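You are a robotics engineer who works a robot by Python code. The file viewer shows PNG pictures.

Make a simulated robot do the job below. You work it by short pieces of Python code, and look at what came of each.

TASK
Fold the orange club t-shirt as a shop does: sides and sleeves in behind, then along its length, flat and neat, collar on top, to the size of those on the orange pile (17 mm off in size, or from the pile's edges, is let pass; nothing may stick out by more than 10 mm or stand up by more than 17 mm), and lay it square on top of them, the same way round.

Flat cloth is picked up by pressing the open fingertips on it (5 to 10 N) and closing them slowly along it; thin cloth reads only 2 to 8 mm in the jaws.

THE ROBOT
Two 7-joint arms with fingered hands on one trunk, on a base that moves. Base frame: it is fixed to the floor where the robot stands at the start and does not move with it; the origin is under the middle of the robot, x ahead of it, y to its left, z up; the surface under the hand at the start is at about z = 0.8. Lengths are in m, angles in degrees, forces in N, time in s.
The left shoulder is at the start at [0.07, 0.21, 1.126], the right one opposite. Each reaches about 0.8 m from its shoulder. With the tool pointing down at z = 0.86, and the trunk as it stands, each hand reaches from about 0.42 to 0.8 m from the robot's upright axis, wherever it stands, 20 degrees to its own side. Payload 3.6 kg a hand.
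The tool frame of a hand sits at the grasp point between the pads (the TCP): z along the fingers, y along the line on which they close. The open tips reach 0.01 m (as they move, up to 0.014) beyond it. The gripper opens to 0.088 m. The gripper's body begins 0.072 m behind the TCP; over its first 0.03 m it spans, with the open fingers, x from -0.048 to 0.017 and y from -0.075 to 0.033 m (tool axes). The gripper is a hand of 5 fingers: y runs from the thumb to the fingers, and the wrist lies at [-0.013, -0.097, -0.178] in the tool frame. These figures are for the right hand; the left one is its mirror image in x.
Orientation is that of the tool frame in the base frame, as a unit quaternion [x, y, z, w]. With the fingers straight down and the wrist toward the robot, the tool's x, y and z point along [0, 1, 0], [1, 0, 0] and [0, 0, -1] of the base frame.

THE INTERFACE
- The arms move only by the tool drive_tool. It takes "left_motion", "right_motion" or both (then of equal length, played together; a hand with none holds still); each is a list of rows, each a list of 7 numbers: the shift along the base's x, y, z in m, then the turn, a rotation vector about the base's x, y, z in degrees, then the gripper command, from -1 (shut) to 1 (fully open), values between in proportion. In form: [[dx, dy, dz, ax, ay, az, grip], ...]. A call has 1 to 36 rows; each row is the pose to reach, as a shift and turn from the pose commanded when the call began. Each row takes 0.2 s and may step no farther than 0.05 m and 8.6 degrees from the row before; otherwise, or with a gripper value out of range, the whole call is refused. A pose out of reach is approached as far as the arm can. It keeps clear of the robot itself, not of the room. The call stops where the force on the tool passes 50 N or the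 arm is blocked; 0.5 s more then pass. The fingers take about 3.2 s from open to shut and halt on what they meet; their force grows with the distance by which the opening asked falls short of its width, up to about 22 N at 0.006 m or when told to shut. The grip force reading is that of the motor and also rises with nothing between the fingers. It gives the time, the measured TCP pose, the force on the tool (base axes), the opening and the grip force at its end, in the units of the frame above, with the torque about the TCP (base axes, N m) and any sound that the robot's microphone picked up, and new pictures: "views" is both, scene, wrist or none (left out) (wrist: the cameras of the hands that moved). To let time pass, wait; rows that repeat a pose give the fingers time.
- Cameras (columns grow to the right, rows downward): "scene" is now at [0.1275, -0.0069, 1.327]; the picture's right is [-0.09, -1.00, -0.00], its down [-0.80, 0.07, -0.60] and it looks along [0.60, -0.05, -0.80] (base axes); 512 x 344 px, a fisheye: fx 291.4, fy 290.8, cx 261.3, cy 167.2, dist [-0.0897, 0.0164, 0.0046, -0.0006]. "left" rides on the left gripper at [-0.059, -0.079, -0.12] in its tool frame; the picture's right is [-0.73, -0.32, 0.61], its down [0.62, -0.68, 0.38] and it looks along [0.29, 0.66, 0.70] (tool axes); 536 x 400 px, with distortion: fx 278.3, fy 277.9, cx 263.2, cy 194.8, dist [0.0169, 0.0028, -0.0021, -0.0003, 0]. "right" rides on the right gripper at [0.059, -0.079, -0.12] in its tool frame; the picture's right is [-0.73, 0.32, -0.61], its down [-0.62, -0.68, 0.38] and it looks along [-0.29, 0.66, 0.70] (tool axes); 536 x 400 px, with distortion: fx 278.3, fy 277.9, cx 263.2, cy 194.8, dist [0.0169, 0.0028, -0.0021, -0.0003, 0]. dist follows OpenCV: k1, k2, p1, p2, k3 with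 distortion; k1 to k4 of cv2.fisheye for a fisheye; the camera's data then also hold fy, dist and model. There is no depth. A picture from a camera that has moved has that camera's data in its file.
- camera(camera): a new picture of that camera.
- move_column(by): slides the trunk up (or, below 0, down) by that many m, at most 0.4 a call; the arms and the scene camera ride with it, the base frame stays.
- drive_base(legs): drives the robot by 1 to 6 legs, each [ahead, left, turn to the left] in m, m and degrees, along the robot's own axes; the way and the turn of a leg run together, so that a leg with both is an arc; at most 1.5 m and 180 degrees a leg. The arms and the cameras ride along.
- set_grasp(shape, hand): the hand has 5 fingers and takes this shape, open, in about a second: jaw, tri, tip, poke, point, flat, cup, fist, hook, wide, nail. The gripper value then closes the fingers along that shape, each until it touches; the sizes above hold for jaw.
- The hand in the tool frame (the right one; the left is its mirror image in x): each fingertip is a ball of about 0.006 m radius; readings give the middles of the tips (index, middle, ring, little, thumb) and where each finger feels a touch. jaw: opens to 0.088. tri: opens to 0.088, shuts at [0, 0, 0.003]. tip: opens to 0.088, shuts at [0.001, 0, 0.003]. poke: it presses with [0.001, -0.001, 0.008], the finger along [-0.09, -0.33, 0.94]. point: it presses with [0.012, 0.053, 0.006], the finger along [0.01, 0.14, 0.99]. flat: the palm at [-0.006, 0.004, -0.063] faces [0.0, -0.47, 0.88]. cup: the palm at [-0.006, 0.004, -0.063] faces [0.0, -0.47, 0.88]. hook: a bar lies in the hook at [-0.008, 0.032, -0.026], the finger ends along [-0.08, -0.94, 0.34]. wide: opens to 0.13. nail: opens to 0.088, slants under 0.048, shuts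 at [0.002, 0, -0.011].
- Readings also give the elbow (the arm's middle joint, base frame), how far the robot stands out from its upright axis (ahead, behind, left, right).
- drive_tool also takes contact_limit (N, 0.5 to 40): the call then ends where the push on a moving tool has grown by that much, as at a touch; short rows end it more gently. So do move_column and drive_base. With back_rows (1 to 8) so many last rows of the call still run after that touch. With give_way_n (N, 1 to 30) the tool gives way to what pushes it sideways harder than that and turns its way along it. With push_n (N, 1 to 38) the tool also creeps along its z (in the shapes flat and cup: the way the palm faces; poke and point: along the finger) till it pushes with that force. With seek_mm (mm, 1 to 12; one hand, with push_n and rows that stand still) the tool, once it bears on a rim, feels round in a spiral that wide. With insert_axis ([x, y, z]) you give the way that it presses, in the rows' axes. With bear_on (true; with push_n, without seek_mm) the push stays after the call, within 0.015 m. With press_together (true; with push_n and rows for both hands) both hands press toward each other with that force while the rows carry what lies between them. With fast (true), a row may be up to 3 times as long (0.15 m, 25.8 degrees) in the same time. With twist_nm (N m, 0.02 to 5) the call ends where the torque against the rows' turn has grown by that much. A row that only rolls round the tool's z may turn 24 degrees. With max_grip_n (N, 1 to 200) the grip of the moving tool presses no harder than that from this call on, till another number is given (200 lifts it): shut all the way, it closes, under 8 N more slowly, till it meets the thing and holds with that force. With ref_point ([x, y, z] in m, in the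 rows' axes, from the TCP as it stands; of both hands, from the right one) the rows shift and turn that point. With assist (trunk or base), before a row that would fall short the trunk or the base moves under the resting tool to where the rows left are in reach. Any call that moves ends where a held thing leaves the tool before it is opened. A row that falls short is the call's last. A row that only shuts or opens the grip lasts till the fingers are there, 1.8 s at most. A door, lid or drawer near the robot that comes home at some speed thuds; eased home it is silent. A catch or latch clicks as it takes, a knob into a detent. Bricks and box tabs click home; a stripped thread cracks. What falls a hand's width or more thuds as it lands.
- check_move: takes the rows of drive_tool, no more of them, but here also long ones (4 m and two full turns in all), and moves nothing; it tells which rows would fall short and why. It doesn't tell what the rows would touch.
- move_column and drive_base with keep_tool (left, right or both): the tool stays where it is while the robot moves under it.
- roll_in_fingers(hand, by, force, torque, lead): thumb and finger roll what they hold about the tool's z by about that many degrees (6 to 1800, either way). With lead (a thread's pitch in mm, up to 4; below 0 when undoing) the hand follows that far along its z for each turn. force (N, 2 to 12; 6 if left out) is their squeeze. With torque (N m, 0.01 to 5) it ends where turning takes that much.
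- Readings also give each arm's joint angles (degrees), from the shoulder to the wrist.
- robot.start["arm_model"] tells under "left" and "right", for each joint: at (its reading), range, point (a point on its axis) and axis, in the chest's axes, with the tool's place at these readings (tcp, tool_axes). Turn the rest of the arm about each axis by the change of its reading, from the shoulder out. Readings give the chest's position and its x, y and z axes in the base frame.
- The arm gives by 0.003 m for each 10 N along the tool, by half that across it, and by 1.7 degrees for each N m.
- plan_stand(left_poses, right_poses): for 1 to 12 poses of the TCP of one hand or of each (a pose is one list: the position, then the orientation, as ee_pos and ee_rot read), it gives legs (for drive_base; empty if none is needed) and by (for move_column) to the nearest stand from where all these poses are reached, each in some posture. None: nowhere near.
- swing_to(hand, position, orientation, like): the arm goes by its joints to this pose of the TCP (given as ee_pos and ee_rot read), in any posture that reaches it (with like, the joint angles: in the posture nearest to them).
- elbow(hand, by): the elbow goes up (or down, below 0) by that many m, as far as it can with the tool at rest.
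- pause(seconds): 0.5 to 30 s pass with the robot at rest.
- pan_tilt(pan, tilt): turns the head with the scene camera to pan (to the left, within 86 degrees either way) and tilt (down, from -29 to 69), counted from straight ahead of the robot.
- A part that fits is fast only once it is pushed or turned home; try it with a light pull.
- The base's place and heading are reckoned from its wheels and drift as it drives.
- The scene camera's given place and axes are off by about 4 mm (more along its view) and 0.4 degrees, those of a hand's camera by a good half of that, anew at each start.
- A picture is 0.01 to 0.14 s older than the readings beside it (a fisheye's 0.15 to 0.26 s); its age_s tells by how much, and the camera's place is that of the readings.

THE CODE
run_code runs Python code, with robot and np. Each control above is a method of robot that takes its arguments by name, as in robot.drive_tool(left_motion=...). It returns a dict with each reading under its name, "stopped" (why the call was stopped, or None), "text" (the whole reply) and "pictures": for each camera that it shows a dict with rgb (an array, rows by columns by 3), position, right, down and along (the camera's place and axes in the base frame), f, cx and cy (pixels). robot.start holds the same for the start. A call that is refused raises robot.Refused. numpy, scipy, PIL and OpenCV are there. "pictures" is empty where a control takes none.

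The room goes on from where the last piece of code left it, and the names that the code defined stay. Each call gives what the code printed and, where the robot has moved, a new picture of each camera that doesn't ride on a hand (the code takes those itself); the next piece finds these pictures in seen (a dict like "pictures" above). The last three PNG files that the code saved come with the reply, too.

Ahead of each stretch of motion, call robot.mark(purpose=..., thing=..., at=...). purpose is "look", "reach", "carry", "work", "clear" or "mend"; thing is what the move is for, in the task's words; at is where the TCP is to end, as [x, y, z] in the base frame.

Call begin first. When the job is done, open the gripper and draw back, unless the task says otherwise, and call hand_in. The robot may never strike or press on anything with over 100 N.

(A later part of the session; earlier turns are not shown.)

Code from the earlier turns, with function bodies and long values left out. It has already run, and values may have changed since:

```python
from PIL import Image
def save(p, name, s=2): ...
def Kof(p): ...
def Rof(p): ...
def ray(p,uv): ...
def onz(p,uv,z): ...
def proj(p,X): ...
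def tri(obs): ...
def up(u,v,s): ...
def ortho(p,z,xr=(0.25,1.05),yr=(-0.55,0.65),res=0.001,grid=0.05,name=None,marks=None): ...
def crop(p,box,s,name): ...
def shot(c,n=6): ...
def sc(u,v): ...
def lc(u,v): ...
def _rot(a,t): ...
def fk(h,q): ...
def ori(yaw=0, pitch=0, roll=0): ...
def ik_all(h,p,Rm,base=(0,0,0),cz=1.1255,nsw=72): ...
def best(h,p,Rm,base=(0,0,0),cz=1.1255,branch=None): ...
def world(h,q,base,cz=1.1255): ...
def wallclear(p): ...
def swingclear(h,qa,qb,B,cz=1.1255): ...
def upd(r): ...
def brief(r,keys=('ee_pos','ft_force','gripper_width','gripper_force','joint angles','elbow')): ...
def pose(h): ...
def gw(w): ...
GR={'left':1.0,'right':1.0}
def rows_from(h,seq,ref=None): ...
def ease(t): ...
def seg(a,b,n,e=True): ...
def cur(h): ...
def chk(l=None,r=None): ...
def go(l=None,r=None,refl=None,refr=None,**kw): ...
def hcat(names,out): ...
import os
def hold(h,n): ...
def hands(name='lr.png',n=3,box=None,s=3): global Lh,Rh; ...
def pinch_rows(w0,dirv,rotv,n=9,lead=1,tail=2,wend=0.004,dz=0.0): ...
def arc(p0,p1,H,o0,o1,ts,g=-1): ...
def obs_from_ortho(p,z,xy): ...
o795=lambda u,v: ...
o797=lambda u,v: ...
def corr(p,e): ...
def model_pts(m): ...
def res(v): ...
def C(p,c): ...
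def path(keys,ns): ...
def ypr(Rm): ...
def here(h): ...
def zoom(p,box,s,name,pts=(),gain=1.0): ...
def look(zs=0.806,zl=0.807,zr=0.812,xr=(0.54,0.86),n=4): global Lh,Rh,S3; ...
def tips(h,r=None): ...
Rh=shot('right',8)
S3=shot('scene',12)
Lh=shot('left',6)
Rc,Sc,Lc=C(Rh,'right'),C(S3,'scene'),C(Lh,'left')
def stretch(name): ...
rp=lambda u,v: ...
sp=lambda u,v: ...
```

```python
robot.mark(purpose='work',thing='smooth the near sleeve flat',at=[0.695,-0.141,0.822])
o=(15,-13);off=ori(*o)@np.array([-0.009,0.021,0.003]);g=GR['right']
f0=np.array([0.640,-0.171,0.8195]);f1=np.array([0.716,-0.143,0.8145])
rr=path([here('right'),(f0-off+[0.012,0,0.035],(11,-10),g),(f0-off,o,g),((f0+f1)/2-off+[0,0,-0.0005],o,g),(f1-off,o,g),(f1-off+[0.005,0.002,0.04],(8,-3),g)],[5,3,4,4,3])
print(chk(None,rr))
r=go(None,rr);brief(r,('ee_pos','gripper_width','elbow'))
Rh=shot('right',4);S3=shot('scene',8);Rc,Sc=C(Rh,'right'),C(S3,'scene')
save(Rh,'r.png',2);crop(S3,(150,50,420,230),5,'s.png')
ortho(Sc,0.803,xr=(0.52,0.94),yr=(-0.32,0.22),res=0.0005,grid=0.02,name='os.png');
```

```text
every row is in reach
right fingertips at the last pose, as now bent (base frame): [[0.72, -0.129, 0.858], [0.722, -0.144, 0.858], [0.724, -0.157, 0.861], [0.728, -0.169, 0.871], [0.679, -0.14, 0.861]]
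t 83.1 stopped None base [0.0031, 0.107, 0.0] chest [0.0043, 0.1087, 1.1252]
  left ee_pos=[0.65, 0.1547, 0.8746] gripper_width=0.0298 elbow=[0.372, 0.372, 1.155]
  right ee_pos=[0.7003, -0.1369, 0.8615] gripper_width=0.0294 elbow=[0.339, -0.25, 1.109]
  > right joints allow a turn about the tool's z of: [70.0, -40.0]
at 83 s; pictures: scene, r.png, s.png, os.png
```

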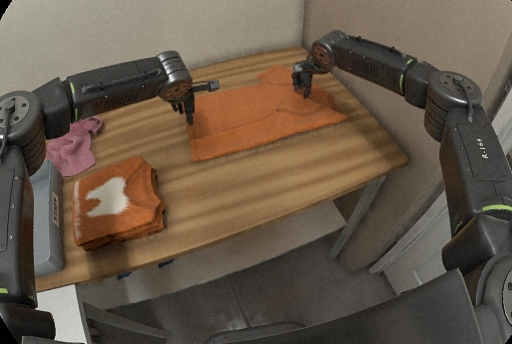

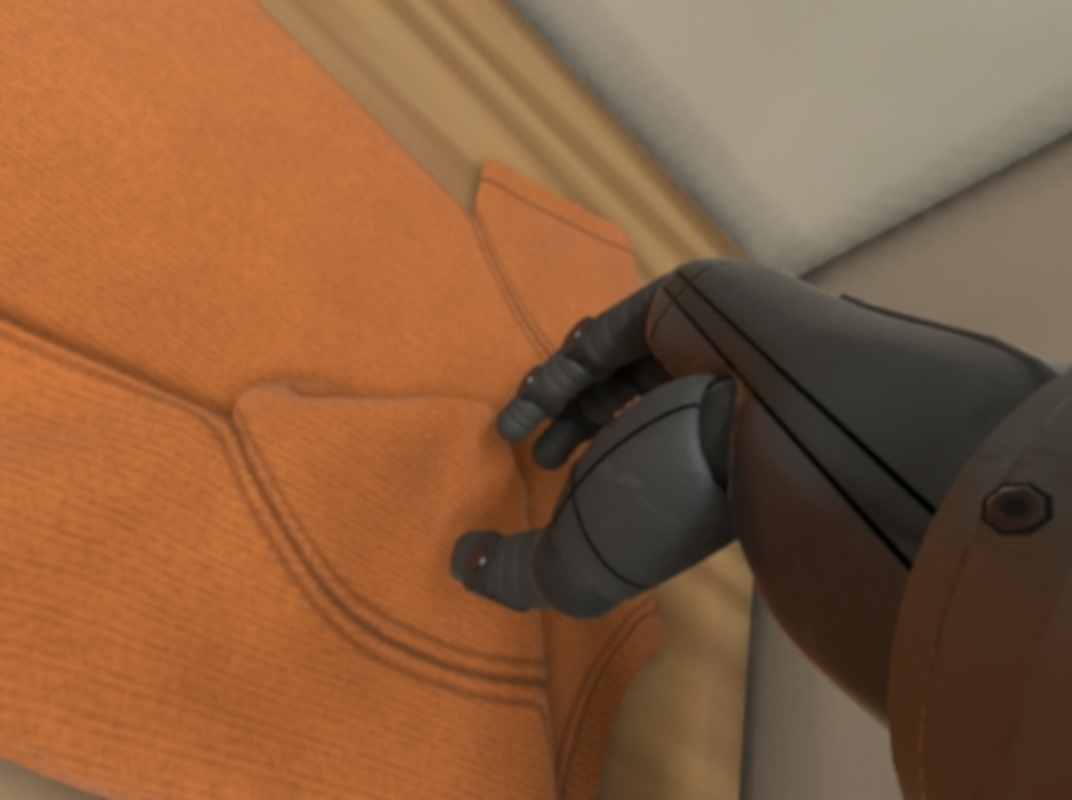

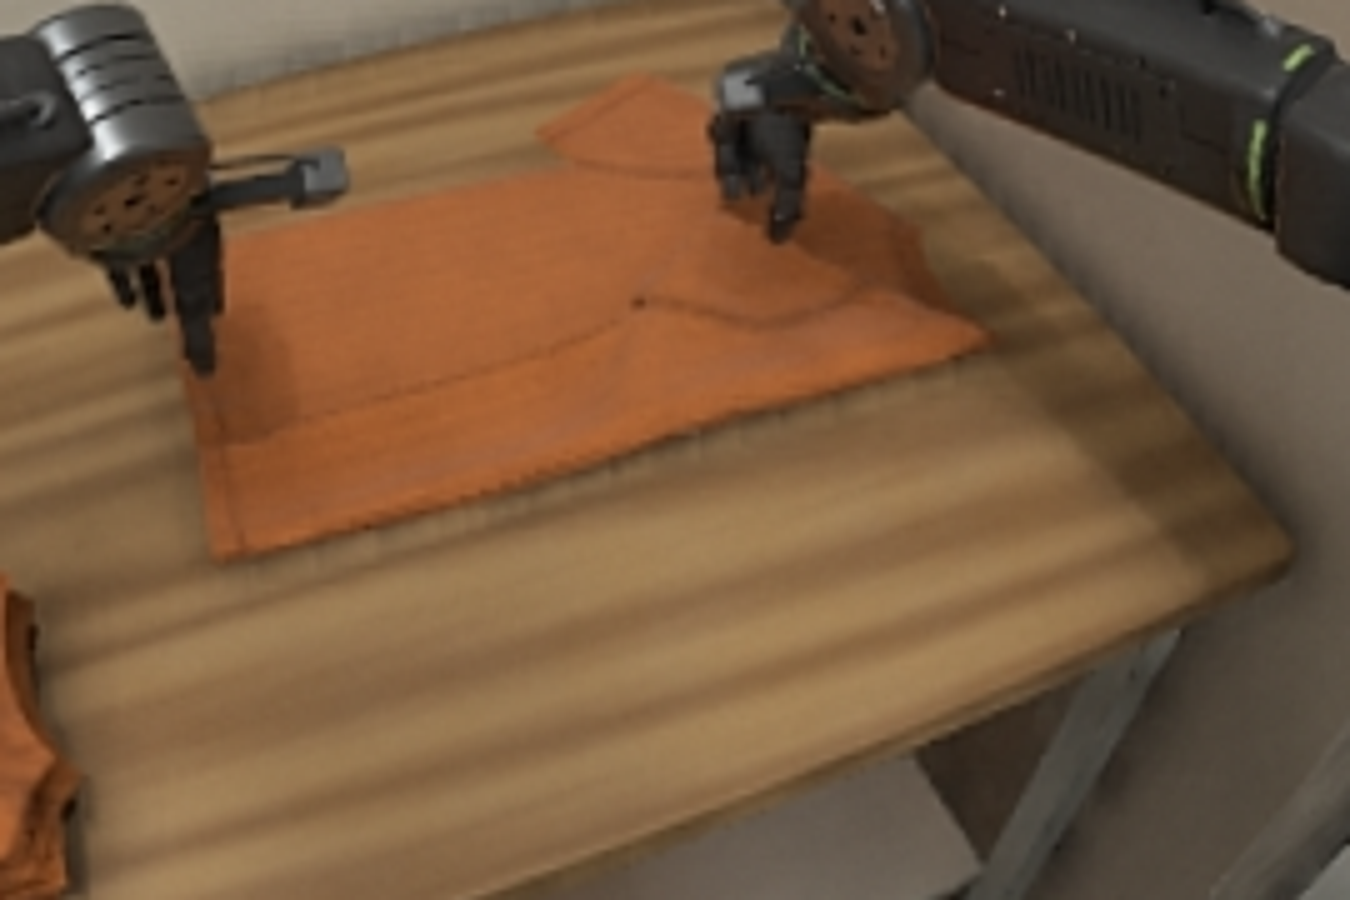

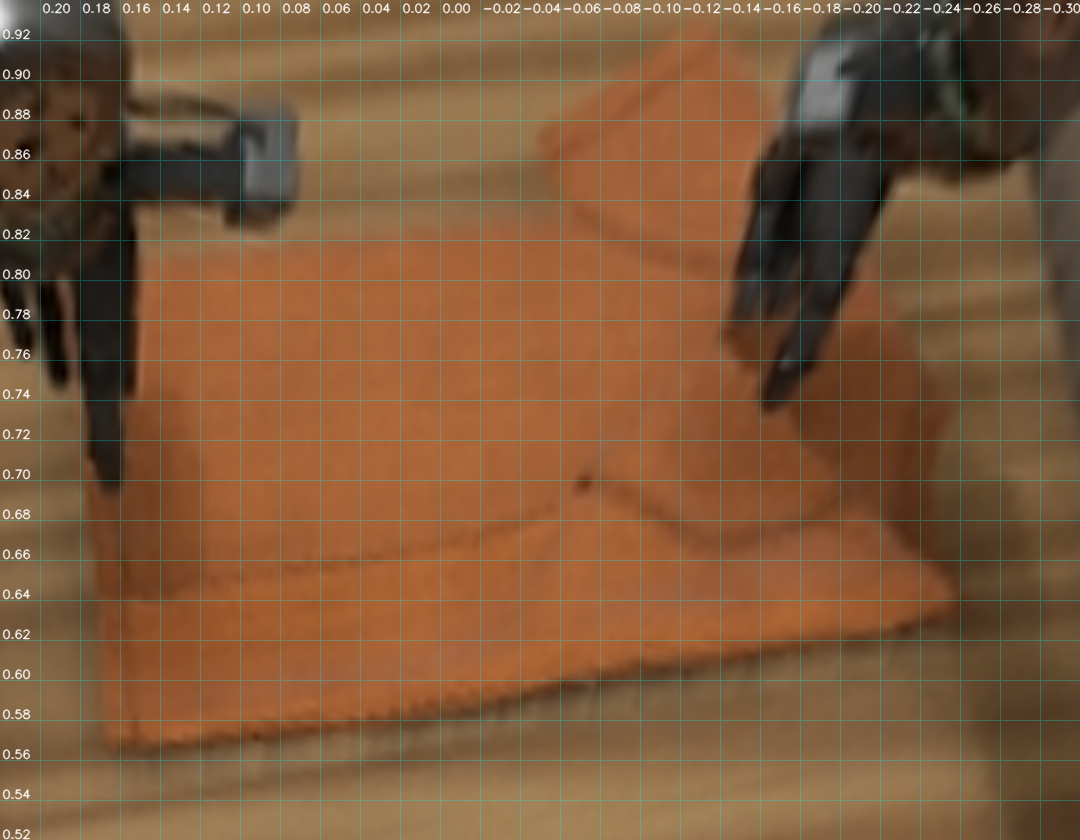

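```python
Rh=shot('right',8);Lh=shot('left',6);S3=shot('scene',12);Rc,Sc,Lc=C(Rh,'right'),C(S3,'scene'),C(Lh,'left')
ortho(Lc,0.803,xr=(0.55,0.95),yr=(-0.04,0.22),res=0.0005,grid=0.02,name='a.png')
ortho(Rc,0.803,xr=(0.55,0.95),yr=(-0.30,0.08),res=0.0005,grid=0.02,name='b.png')
hcat(['a.png','b.png'],'oh.png');os.remove('a.png');os.remove('b.png')
zoom(Sc,(255,60,360,150),12,'z2.png');stretch('z2.png')
print(Rc['position'])
```

```text
[ 0.61880026 -0.08743806  0.98743981]
at 83 s; pictures: oh.png, z2.png
```

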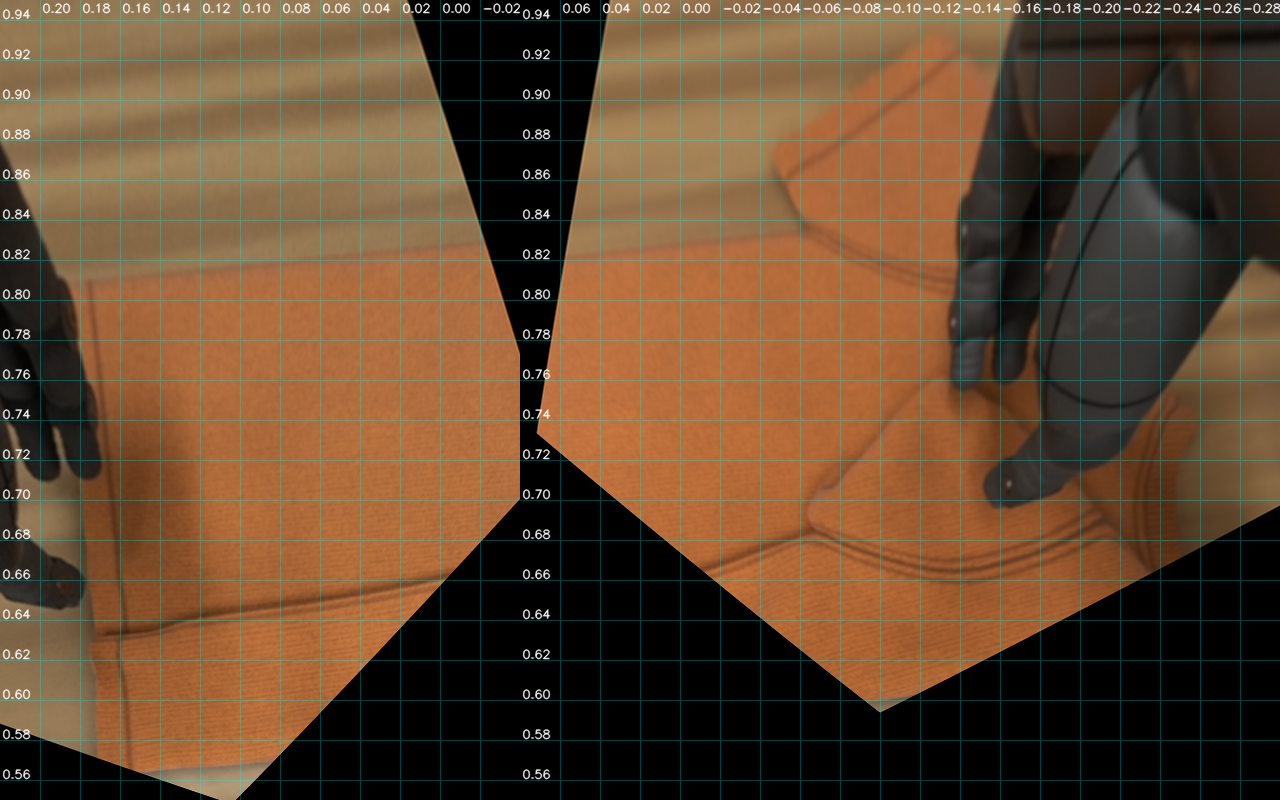

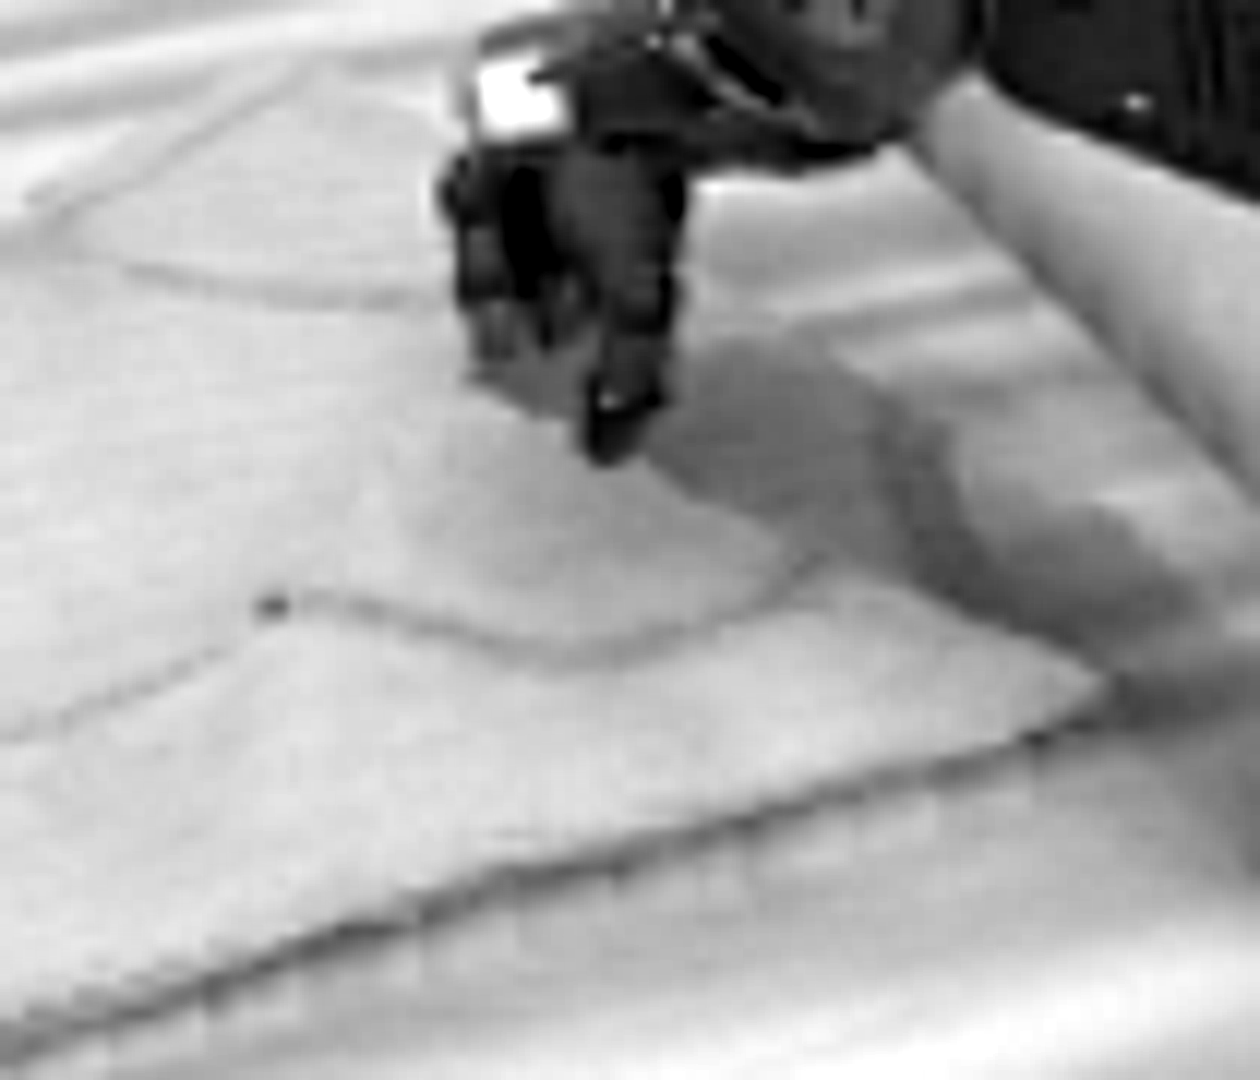

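```python
robot.mark(purpose='mend',thing='shoulder edge of the near side',at=[0.673,-0.222,0.814])
g=gw(0.028)
rr=path([here('right'),((0.672,-0.219,0.845),(-33,0),g)],[9])
print(chk(None,rr))
r=go(None,rr);brief(r,('ee_pos','gripper_width','elbow','joint angles'))
Rc_prev=Rc
Rh=shot('right',6);S3=shot('scene',8);Rc,Sc=C(Rh,'right'),C(S3,'scene')
save(Rh,'r.png',2)
ortho(Rc,0.808,xr=(0.58,0.80),yr=(-0.30,-0.04),res=0.0003,grid=0.02,name='a.png')
ortho(Sc,0.808,xr=(0.58,0.80),yr=(-0.30,-0.04),res=0.0003,grid=0.02,name='b.png')
hcat(['a.png','b.png'],'o.png');os.remove('a.png');os.remove('b.png');Image.open('r.png').save('r.png')
```

```text
every row is in reach
right fingertips at the last pose, as now bent (base frame): [[0.692, -0.227, 0.842], [0.683, -0.239, 0.843], [0.676, -0.25, 0.846], [0.671, -0.262, 0.856], [0.653, -0.207, 0.844]]
t 85.4 stopped None base [0.0031, 0.107, 0.0] chest [0.004, 0.1085, 1.1266]
  left ee_pos=[0.6499, 0.1546, 0.8748] gripper_width=0.0298 elbow=[0.372, 0.372, 1.156] joint angles=[97.9, 14.7, -116.6, 72.7, 71.1, -52.7, 70.6]
  right ee_pos=[0.6718, -0.2196, 0.8458] gripper_width=0.0278 elbow=[0.321, -0.278, 1.117] joint angles=[90.0, 40.2, -110.2, 68.9, 59.1, -57.4, 77.7]
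  > right joints allow a turn about the tool's z of: [50.0, -80.0]
at 85 s; pictures: scene, o.png, r.png
```

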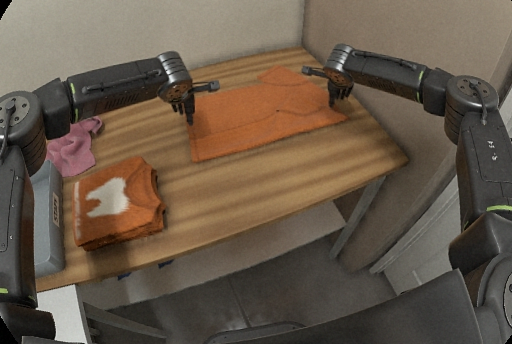

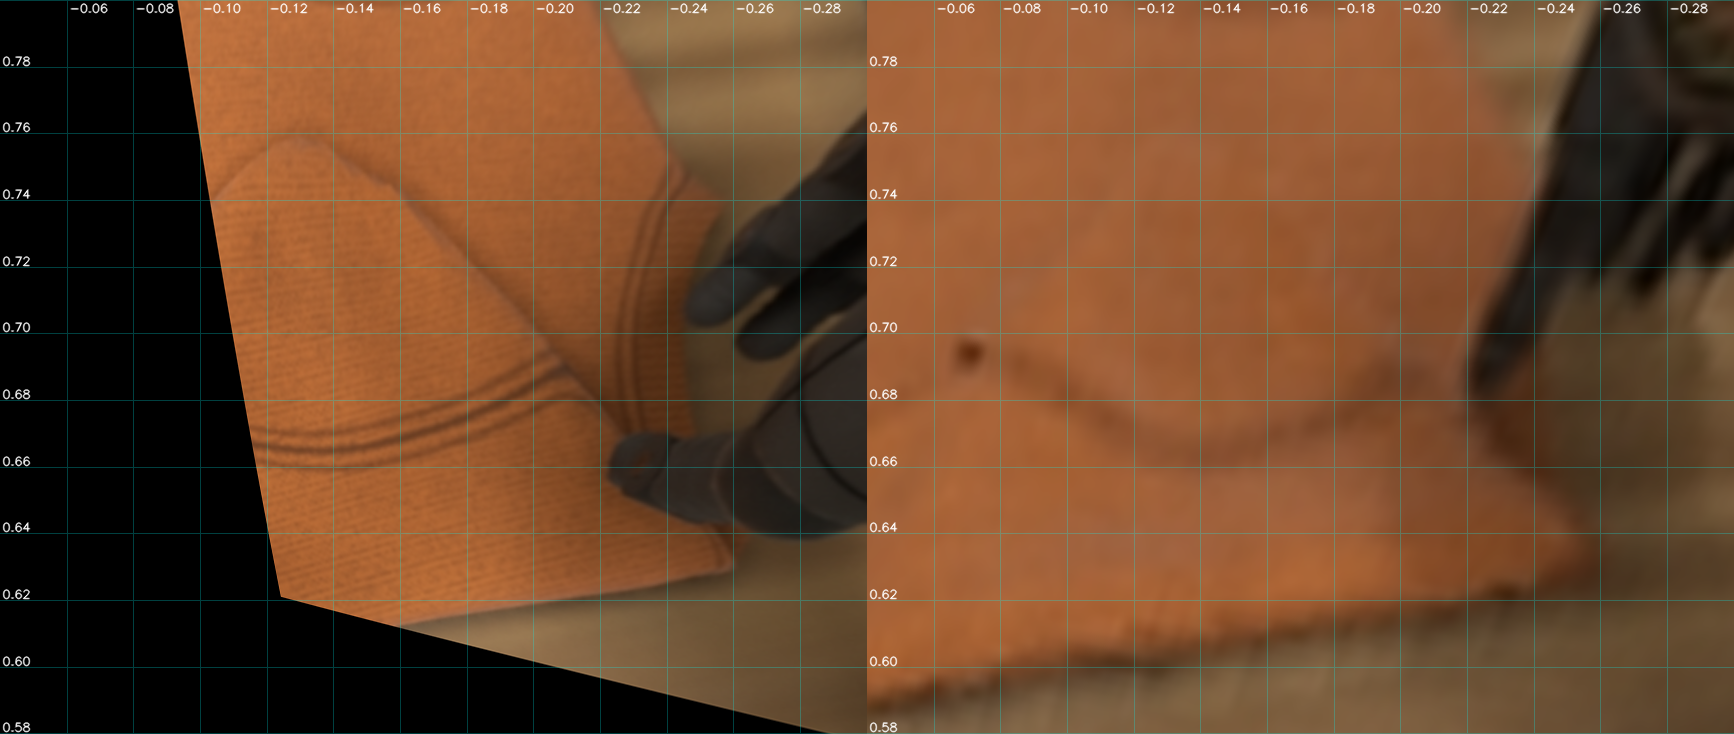

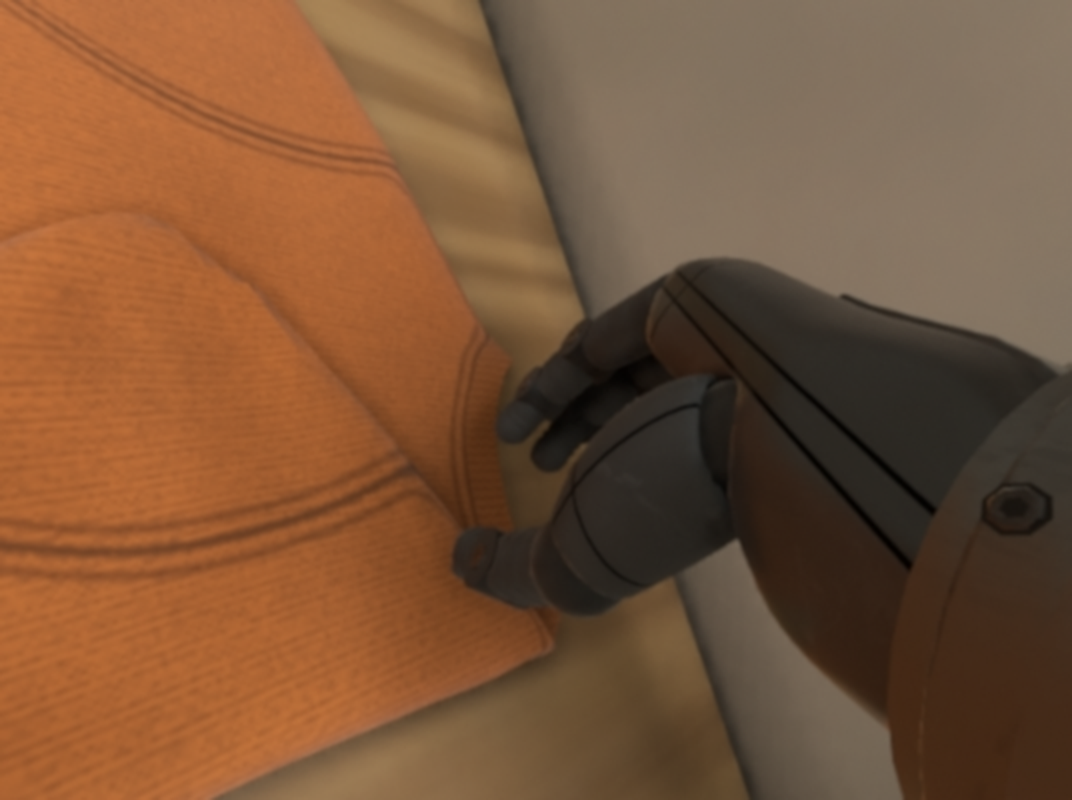

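```python
print('seam end',tri([(Rc,up(414,467,2)),(Rc_prev,up(546,684,2))]))
g=gw(0.024)
d=np.array([np.cos(np.radians(-44)),np.sin(np.radians(-44)),0])
pc=np.array([0.667,-0.198,0.8140])+d*0.0185
rr=path([here('right'),(pc+[0,0,0.012],(-42,0),g),(pc,(-44,-1),g)],[3,2])
print(chk(None,rr))
r=go(None,rr);brief(r,('ee_pos','ft_force','gripper_width','elbow'));print(tips('right'))
Rh=shot('right',3);zoom(C(Rh,'right'),(100,140,340,380),4,'z.png',[],1.3)
```

```text
seam end (array([ 0.6936, -0.2172,  0.7955]), [0.0003, 0.0003])
every row is in reach
right fingertips at the last pose, as now bent (base frame): [[0.698, -0.221, 0.809], [0.687, -0.232, 0.81], [0.678, -0.241, 0.813], [0.671, -0.252, 0.823], [0.665, -0.196, 0.812]]
t 86.9 stopped None base [0.0031, 0.107, 0.0] chest [0.0042, 0.1087, 1.1266]
  left ee_pos=[0.6499, 0.1548, 0.8748] ft_force=[0.1, 0.1, -0.2] gripper_width=0.0298 elbow=[0.372, 0.372, 1.156]
  right ee_pos=[0.6801, -0.2107, 0.8138] ft_force=[-0.4, 0.1, 0.7] gripper_width=0.026 elbow=[0.34, -0.245, 1.095]
  > right joints allow a turn about the tool's z of: [30.0, -50.0]
[[ 0.6965 -0.2191  0.811 ]
 [ 0.6865 -0.2301  0.8108]
 [ 0.6774 -0.2396  0.8135]
 [ 0.6696 -0.2502  0.8235]
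 [ 0.6663 -0.1976  0.8126]]
at 87 s; pictures: scene, z.png
```

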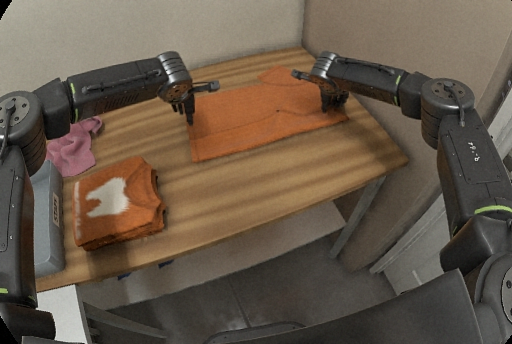

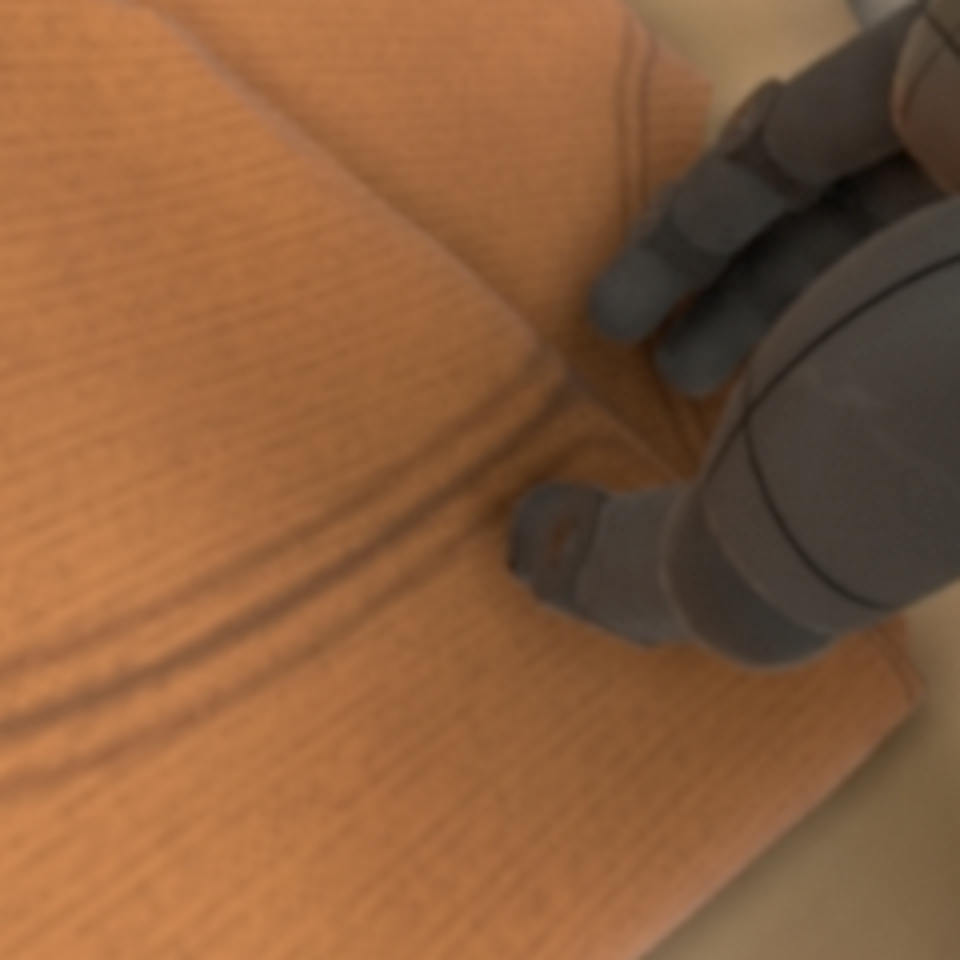

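```python
p0=pose('right')[0]+np.array([0,0,-0.001])
rr=[(p0,ori(-44,0.5),gw(0.026))]
for i in range(1,9):
    w=0.026*(1-i/8);rr.append((p0-d*(0.026-max(w,0.003))/2,ori(-44,0.5),gw(w)))
rr+=[rr[-1]]
r=go(None,rr);brief(r,('ee_pos','ft_force','gripper_width'))
Rh=shot('right',2);zoom(C(Rh,'right'),(100,140,340,380),3,'a.png',[],1.3)
rr=path([here('right'),((0.662,-0.204,0.828),(-44,0),-1)],[3])
r=go(None,rr);brief(r,('ee_pos','ft_force','gripper_width'))
Rh=shot('right',2);zoom(C(Rh,'right'),(0,40,360,400),2,'b.png',[],1.3)
hcat(['a.png','b.png'],'ab.png');os.remove('a.png');os.remove('b.png')
S3=shot('scene',3);crop(S3,(150,50,420,230),5,'s.png')
```

```text
t 89.8 stopped stopped in row 10 (right hand): the held thing left the tool; the commanded pose is now the measured one base [0.0031, 0.107, 0.0] chest [0.0041, 0.1086, 1.1258]
  left ee_pos=[0.6499, 0.1547, 0.8748] ft_force=[-0.1, 0.0, -0.3] gripper_width=0.0298
  right ee_pos=[0.6716, -0.2022, 0.8123] ft_force=[0.2, -0.3, 0.0] gripper_width=0.0008
  > right joints allow a turn about the tool's z of: [40.0, -50.0]
  > stopped in row 10 (right hand): the held thing left the tool; the commanded pose is now the measured one
t 91.0 stopped None base [0.0031, 0.107, 0.0] chest [0.004, 0.1086, 1.1258]
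  left ee_pos=[0.6499, 0.1547, 0.8748] ft_force=[0.2, 0.1, -0.2] gripper_width=0.0298
  right ee_pos=[0.6619, -0.2039, 0.8282] ft_force=[0.1, 0.3, 0.0] gripper_width=0.0008
  > right joints allow a turn about the tool's z of: [50.0, -50.0]
at 91 s; pictures: scene, ab.png, s.png
```

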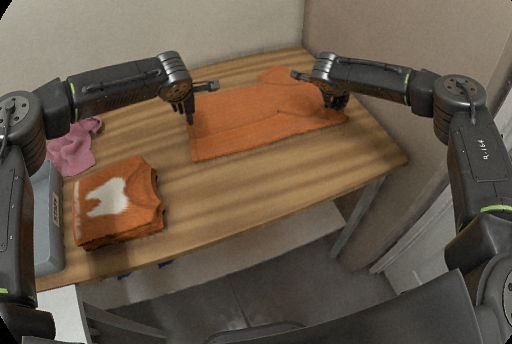

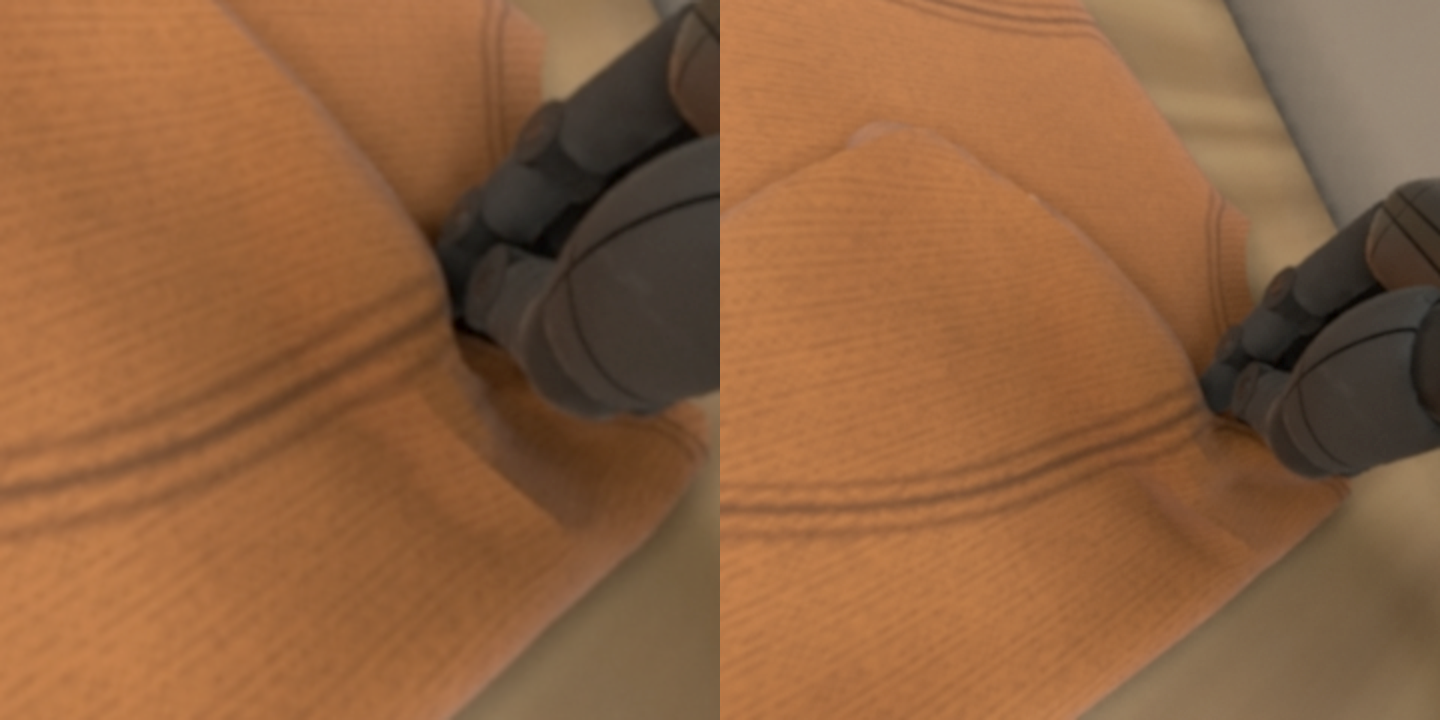

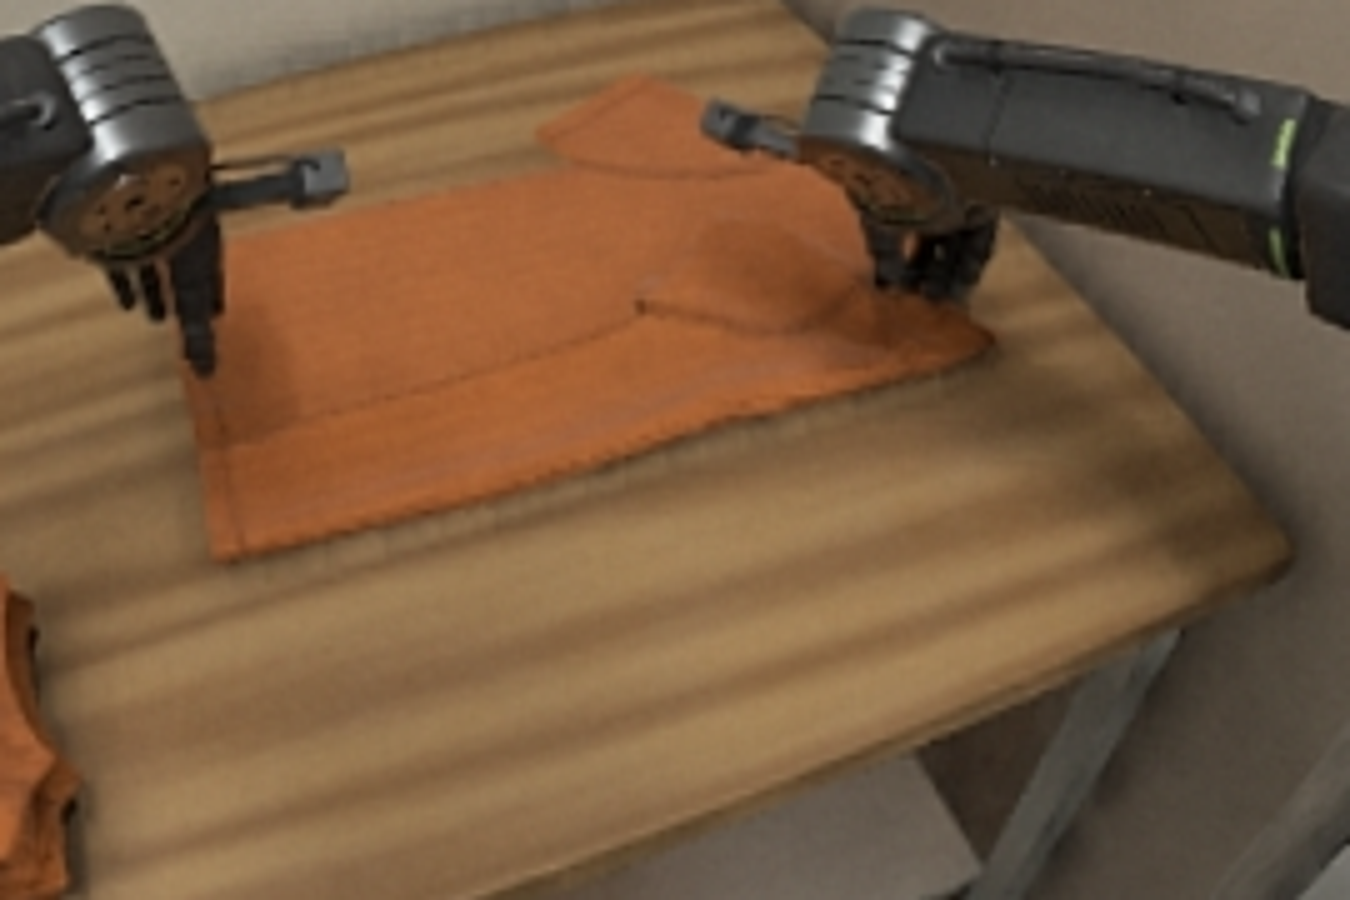

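```python
robot.mark(purpose='mend',thing='draw the near fold back out at the shoulder',at=[0.605,-0.212,0.82])
rr=path([here('right'),((0.634,-0.208,0.832),(-44,0),-1)],[5])
r=go(None,rr);brief(r,('ee_pos','ft_force','gripper_width','elbow'));print(r['right_fingertips'])
Rh=shot('right',3);save(Rh,'r.png',2)
S3=shot('scene',5);crop(S3,(150,50,420,230),5,'s.png')
ortho(C(S3,'scene'),0.803,xr=(0.52,0.94),yr=(-0.32,0.22),res=0.0005,grid=0.02,name='os.png');
```

```text
t 92.5 stopped None base [0.0031, 0.107, 0.0] chest [0.0039, 0.1085, 1.1258]
  left ee_pos=[0.6498, 0.1546, 0.8749] ft_force=[0.1, -0.1, -0.1] gripper_width=0.0298 elbow=[0.372, 0.372, 1.155]
  right ee_pos=[0.6342, -0.2085, 0.8317] ft_force=[-0.2, 0.7, 0.3] gripper_width=0.0008 elbow=[0.316, -0.286, 1.115]
  > right joints allow a turn about the tool's z of: [50.0, -60.0]
[[0.0044, 0.0007, 0.001], [-0.0089, 0.0064, 0.0026], [-0.0231, 0.0014, 0.001], [-0.036, 0.0034, -0.0101], [-0.0013, 0.0083, -0.0036]]
at 93 s; pictures: scene, r.png, s.png, os.png
```

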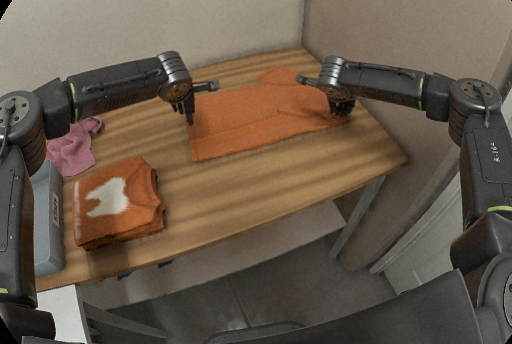

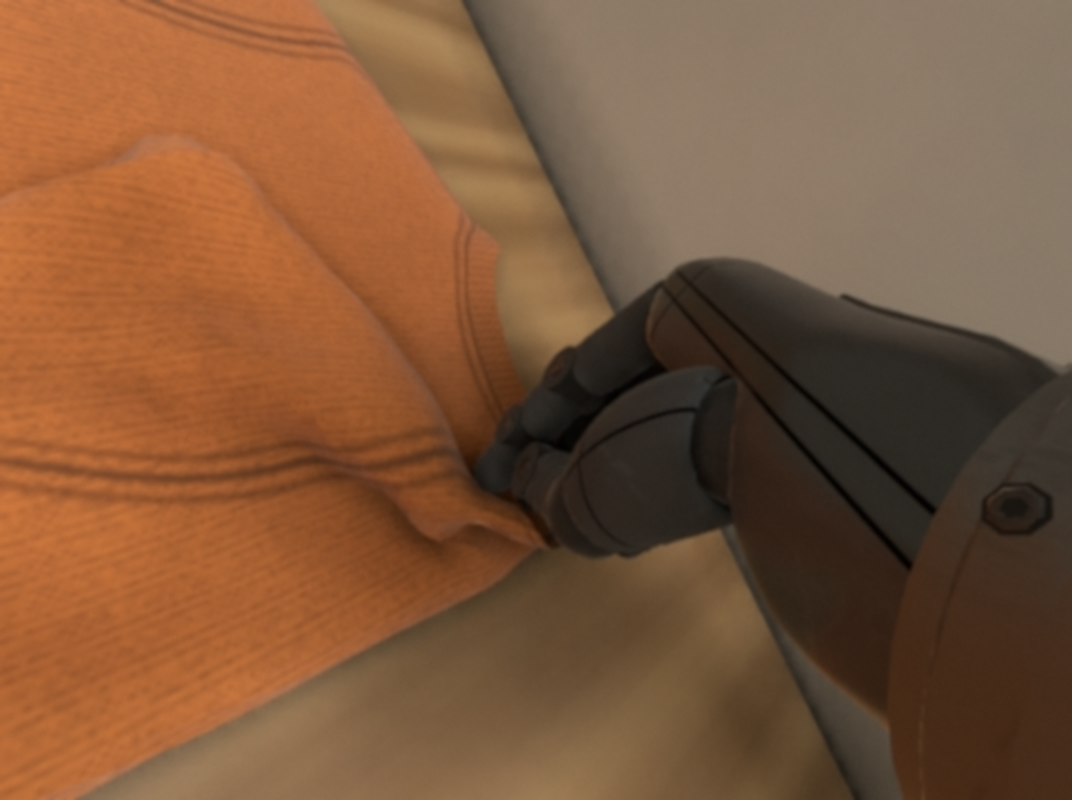

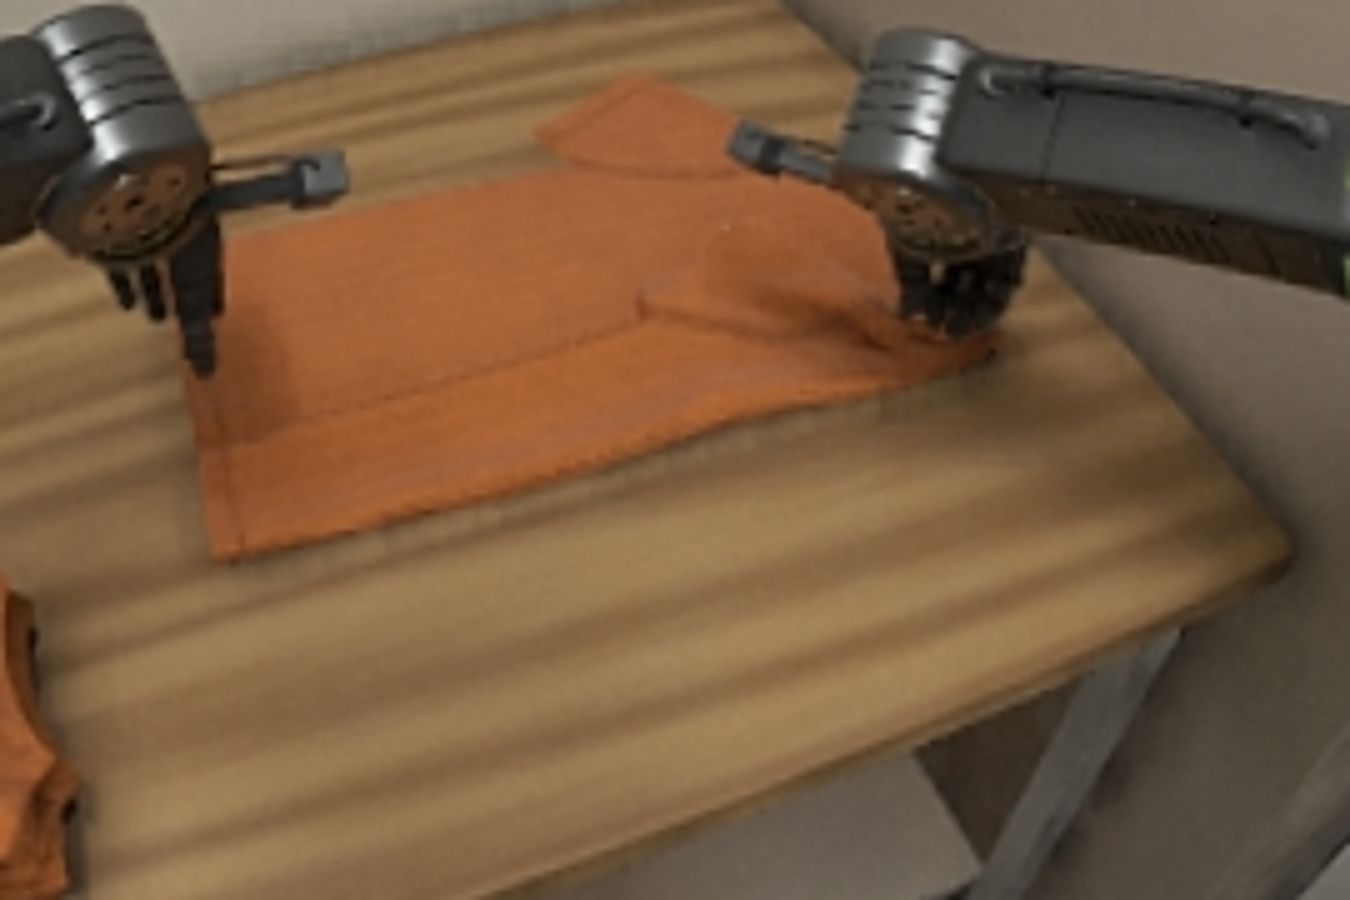

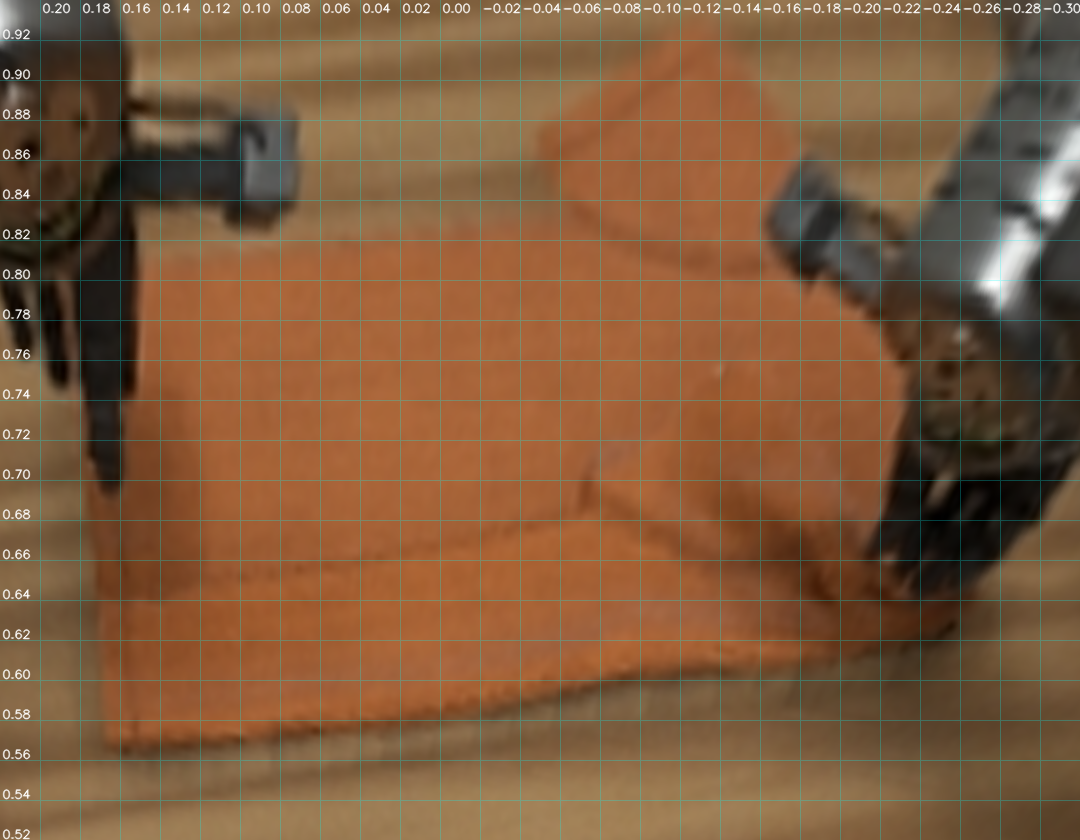

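```python
rr=path([here('right'),((0.614,-0.211,0.836),(-42,0),-1),((0.592,-0.214,0.826),(-40,0),-1)],[3,4])
r=go(None,rr);brief(r,('ee_pos','ft_force','gripper_width','elbow'));print(r['right_fingertips'])
Rh=shot('right',3);save(Rh,'r.png',2)
S3=shot('scene',5);crop(S3,(150,50,420,230),5,'s.png')
ortho(C(S3,'scene'),0.803,xr=(0.52,0.94),yr=(-0.32,0.22),res=0.0005,grid=0.02,name='os.png');
```

```text
t 94.5 stopped None base [0.0031, 0.107, 0.0] chest [0.0037, 0.1084, 1.1232]
  left ee_pos=[0.6499, 0.1545, 0.8748] ft_force=[0.1, 0.0, 0.0] gripper_width=0.0298 elbow=[0.372, 0.373, 1.154]
  right ee_pos=[0.5914, -0.214, 0.8261] ft_force=[-0.2, -0.2, 0.6] gripper_width=0.0006 elbow=[0.2871, -0.319, 1.12]
  > right joints allow a turn about the tool's z of: [60.0, -50.0]
[[0.0068, 0.0034, 0.0041], [-0.0088, 0.0047, 0.0031], [-0.0227, 0.0022, 0.0014], [-0.0363, 0.0038, -0.0098], [-0.001, 0.003, -0.003]]
at 95 s; pictures: scene, r.png, s.png, os.png
```

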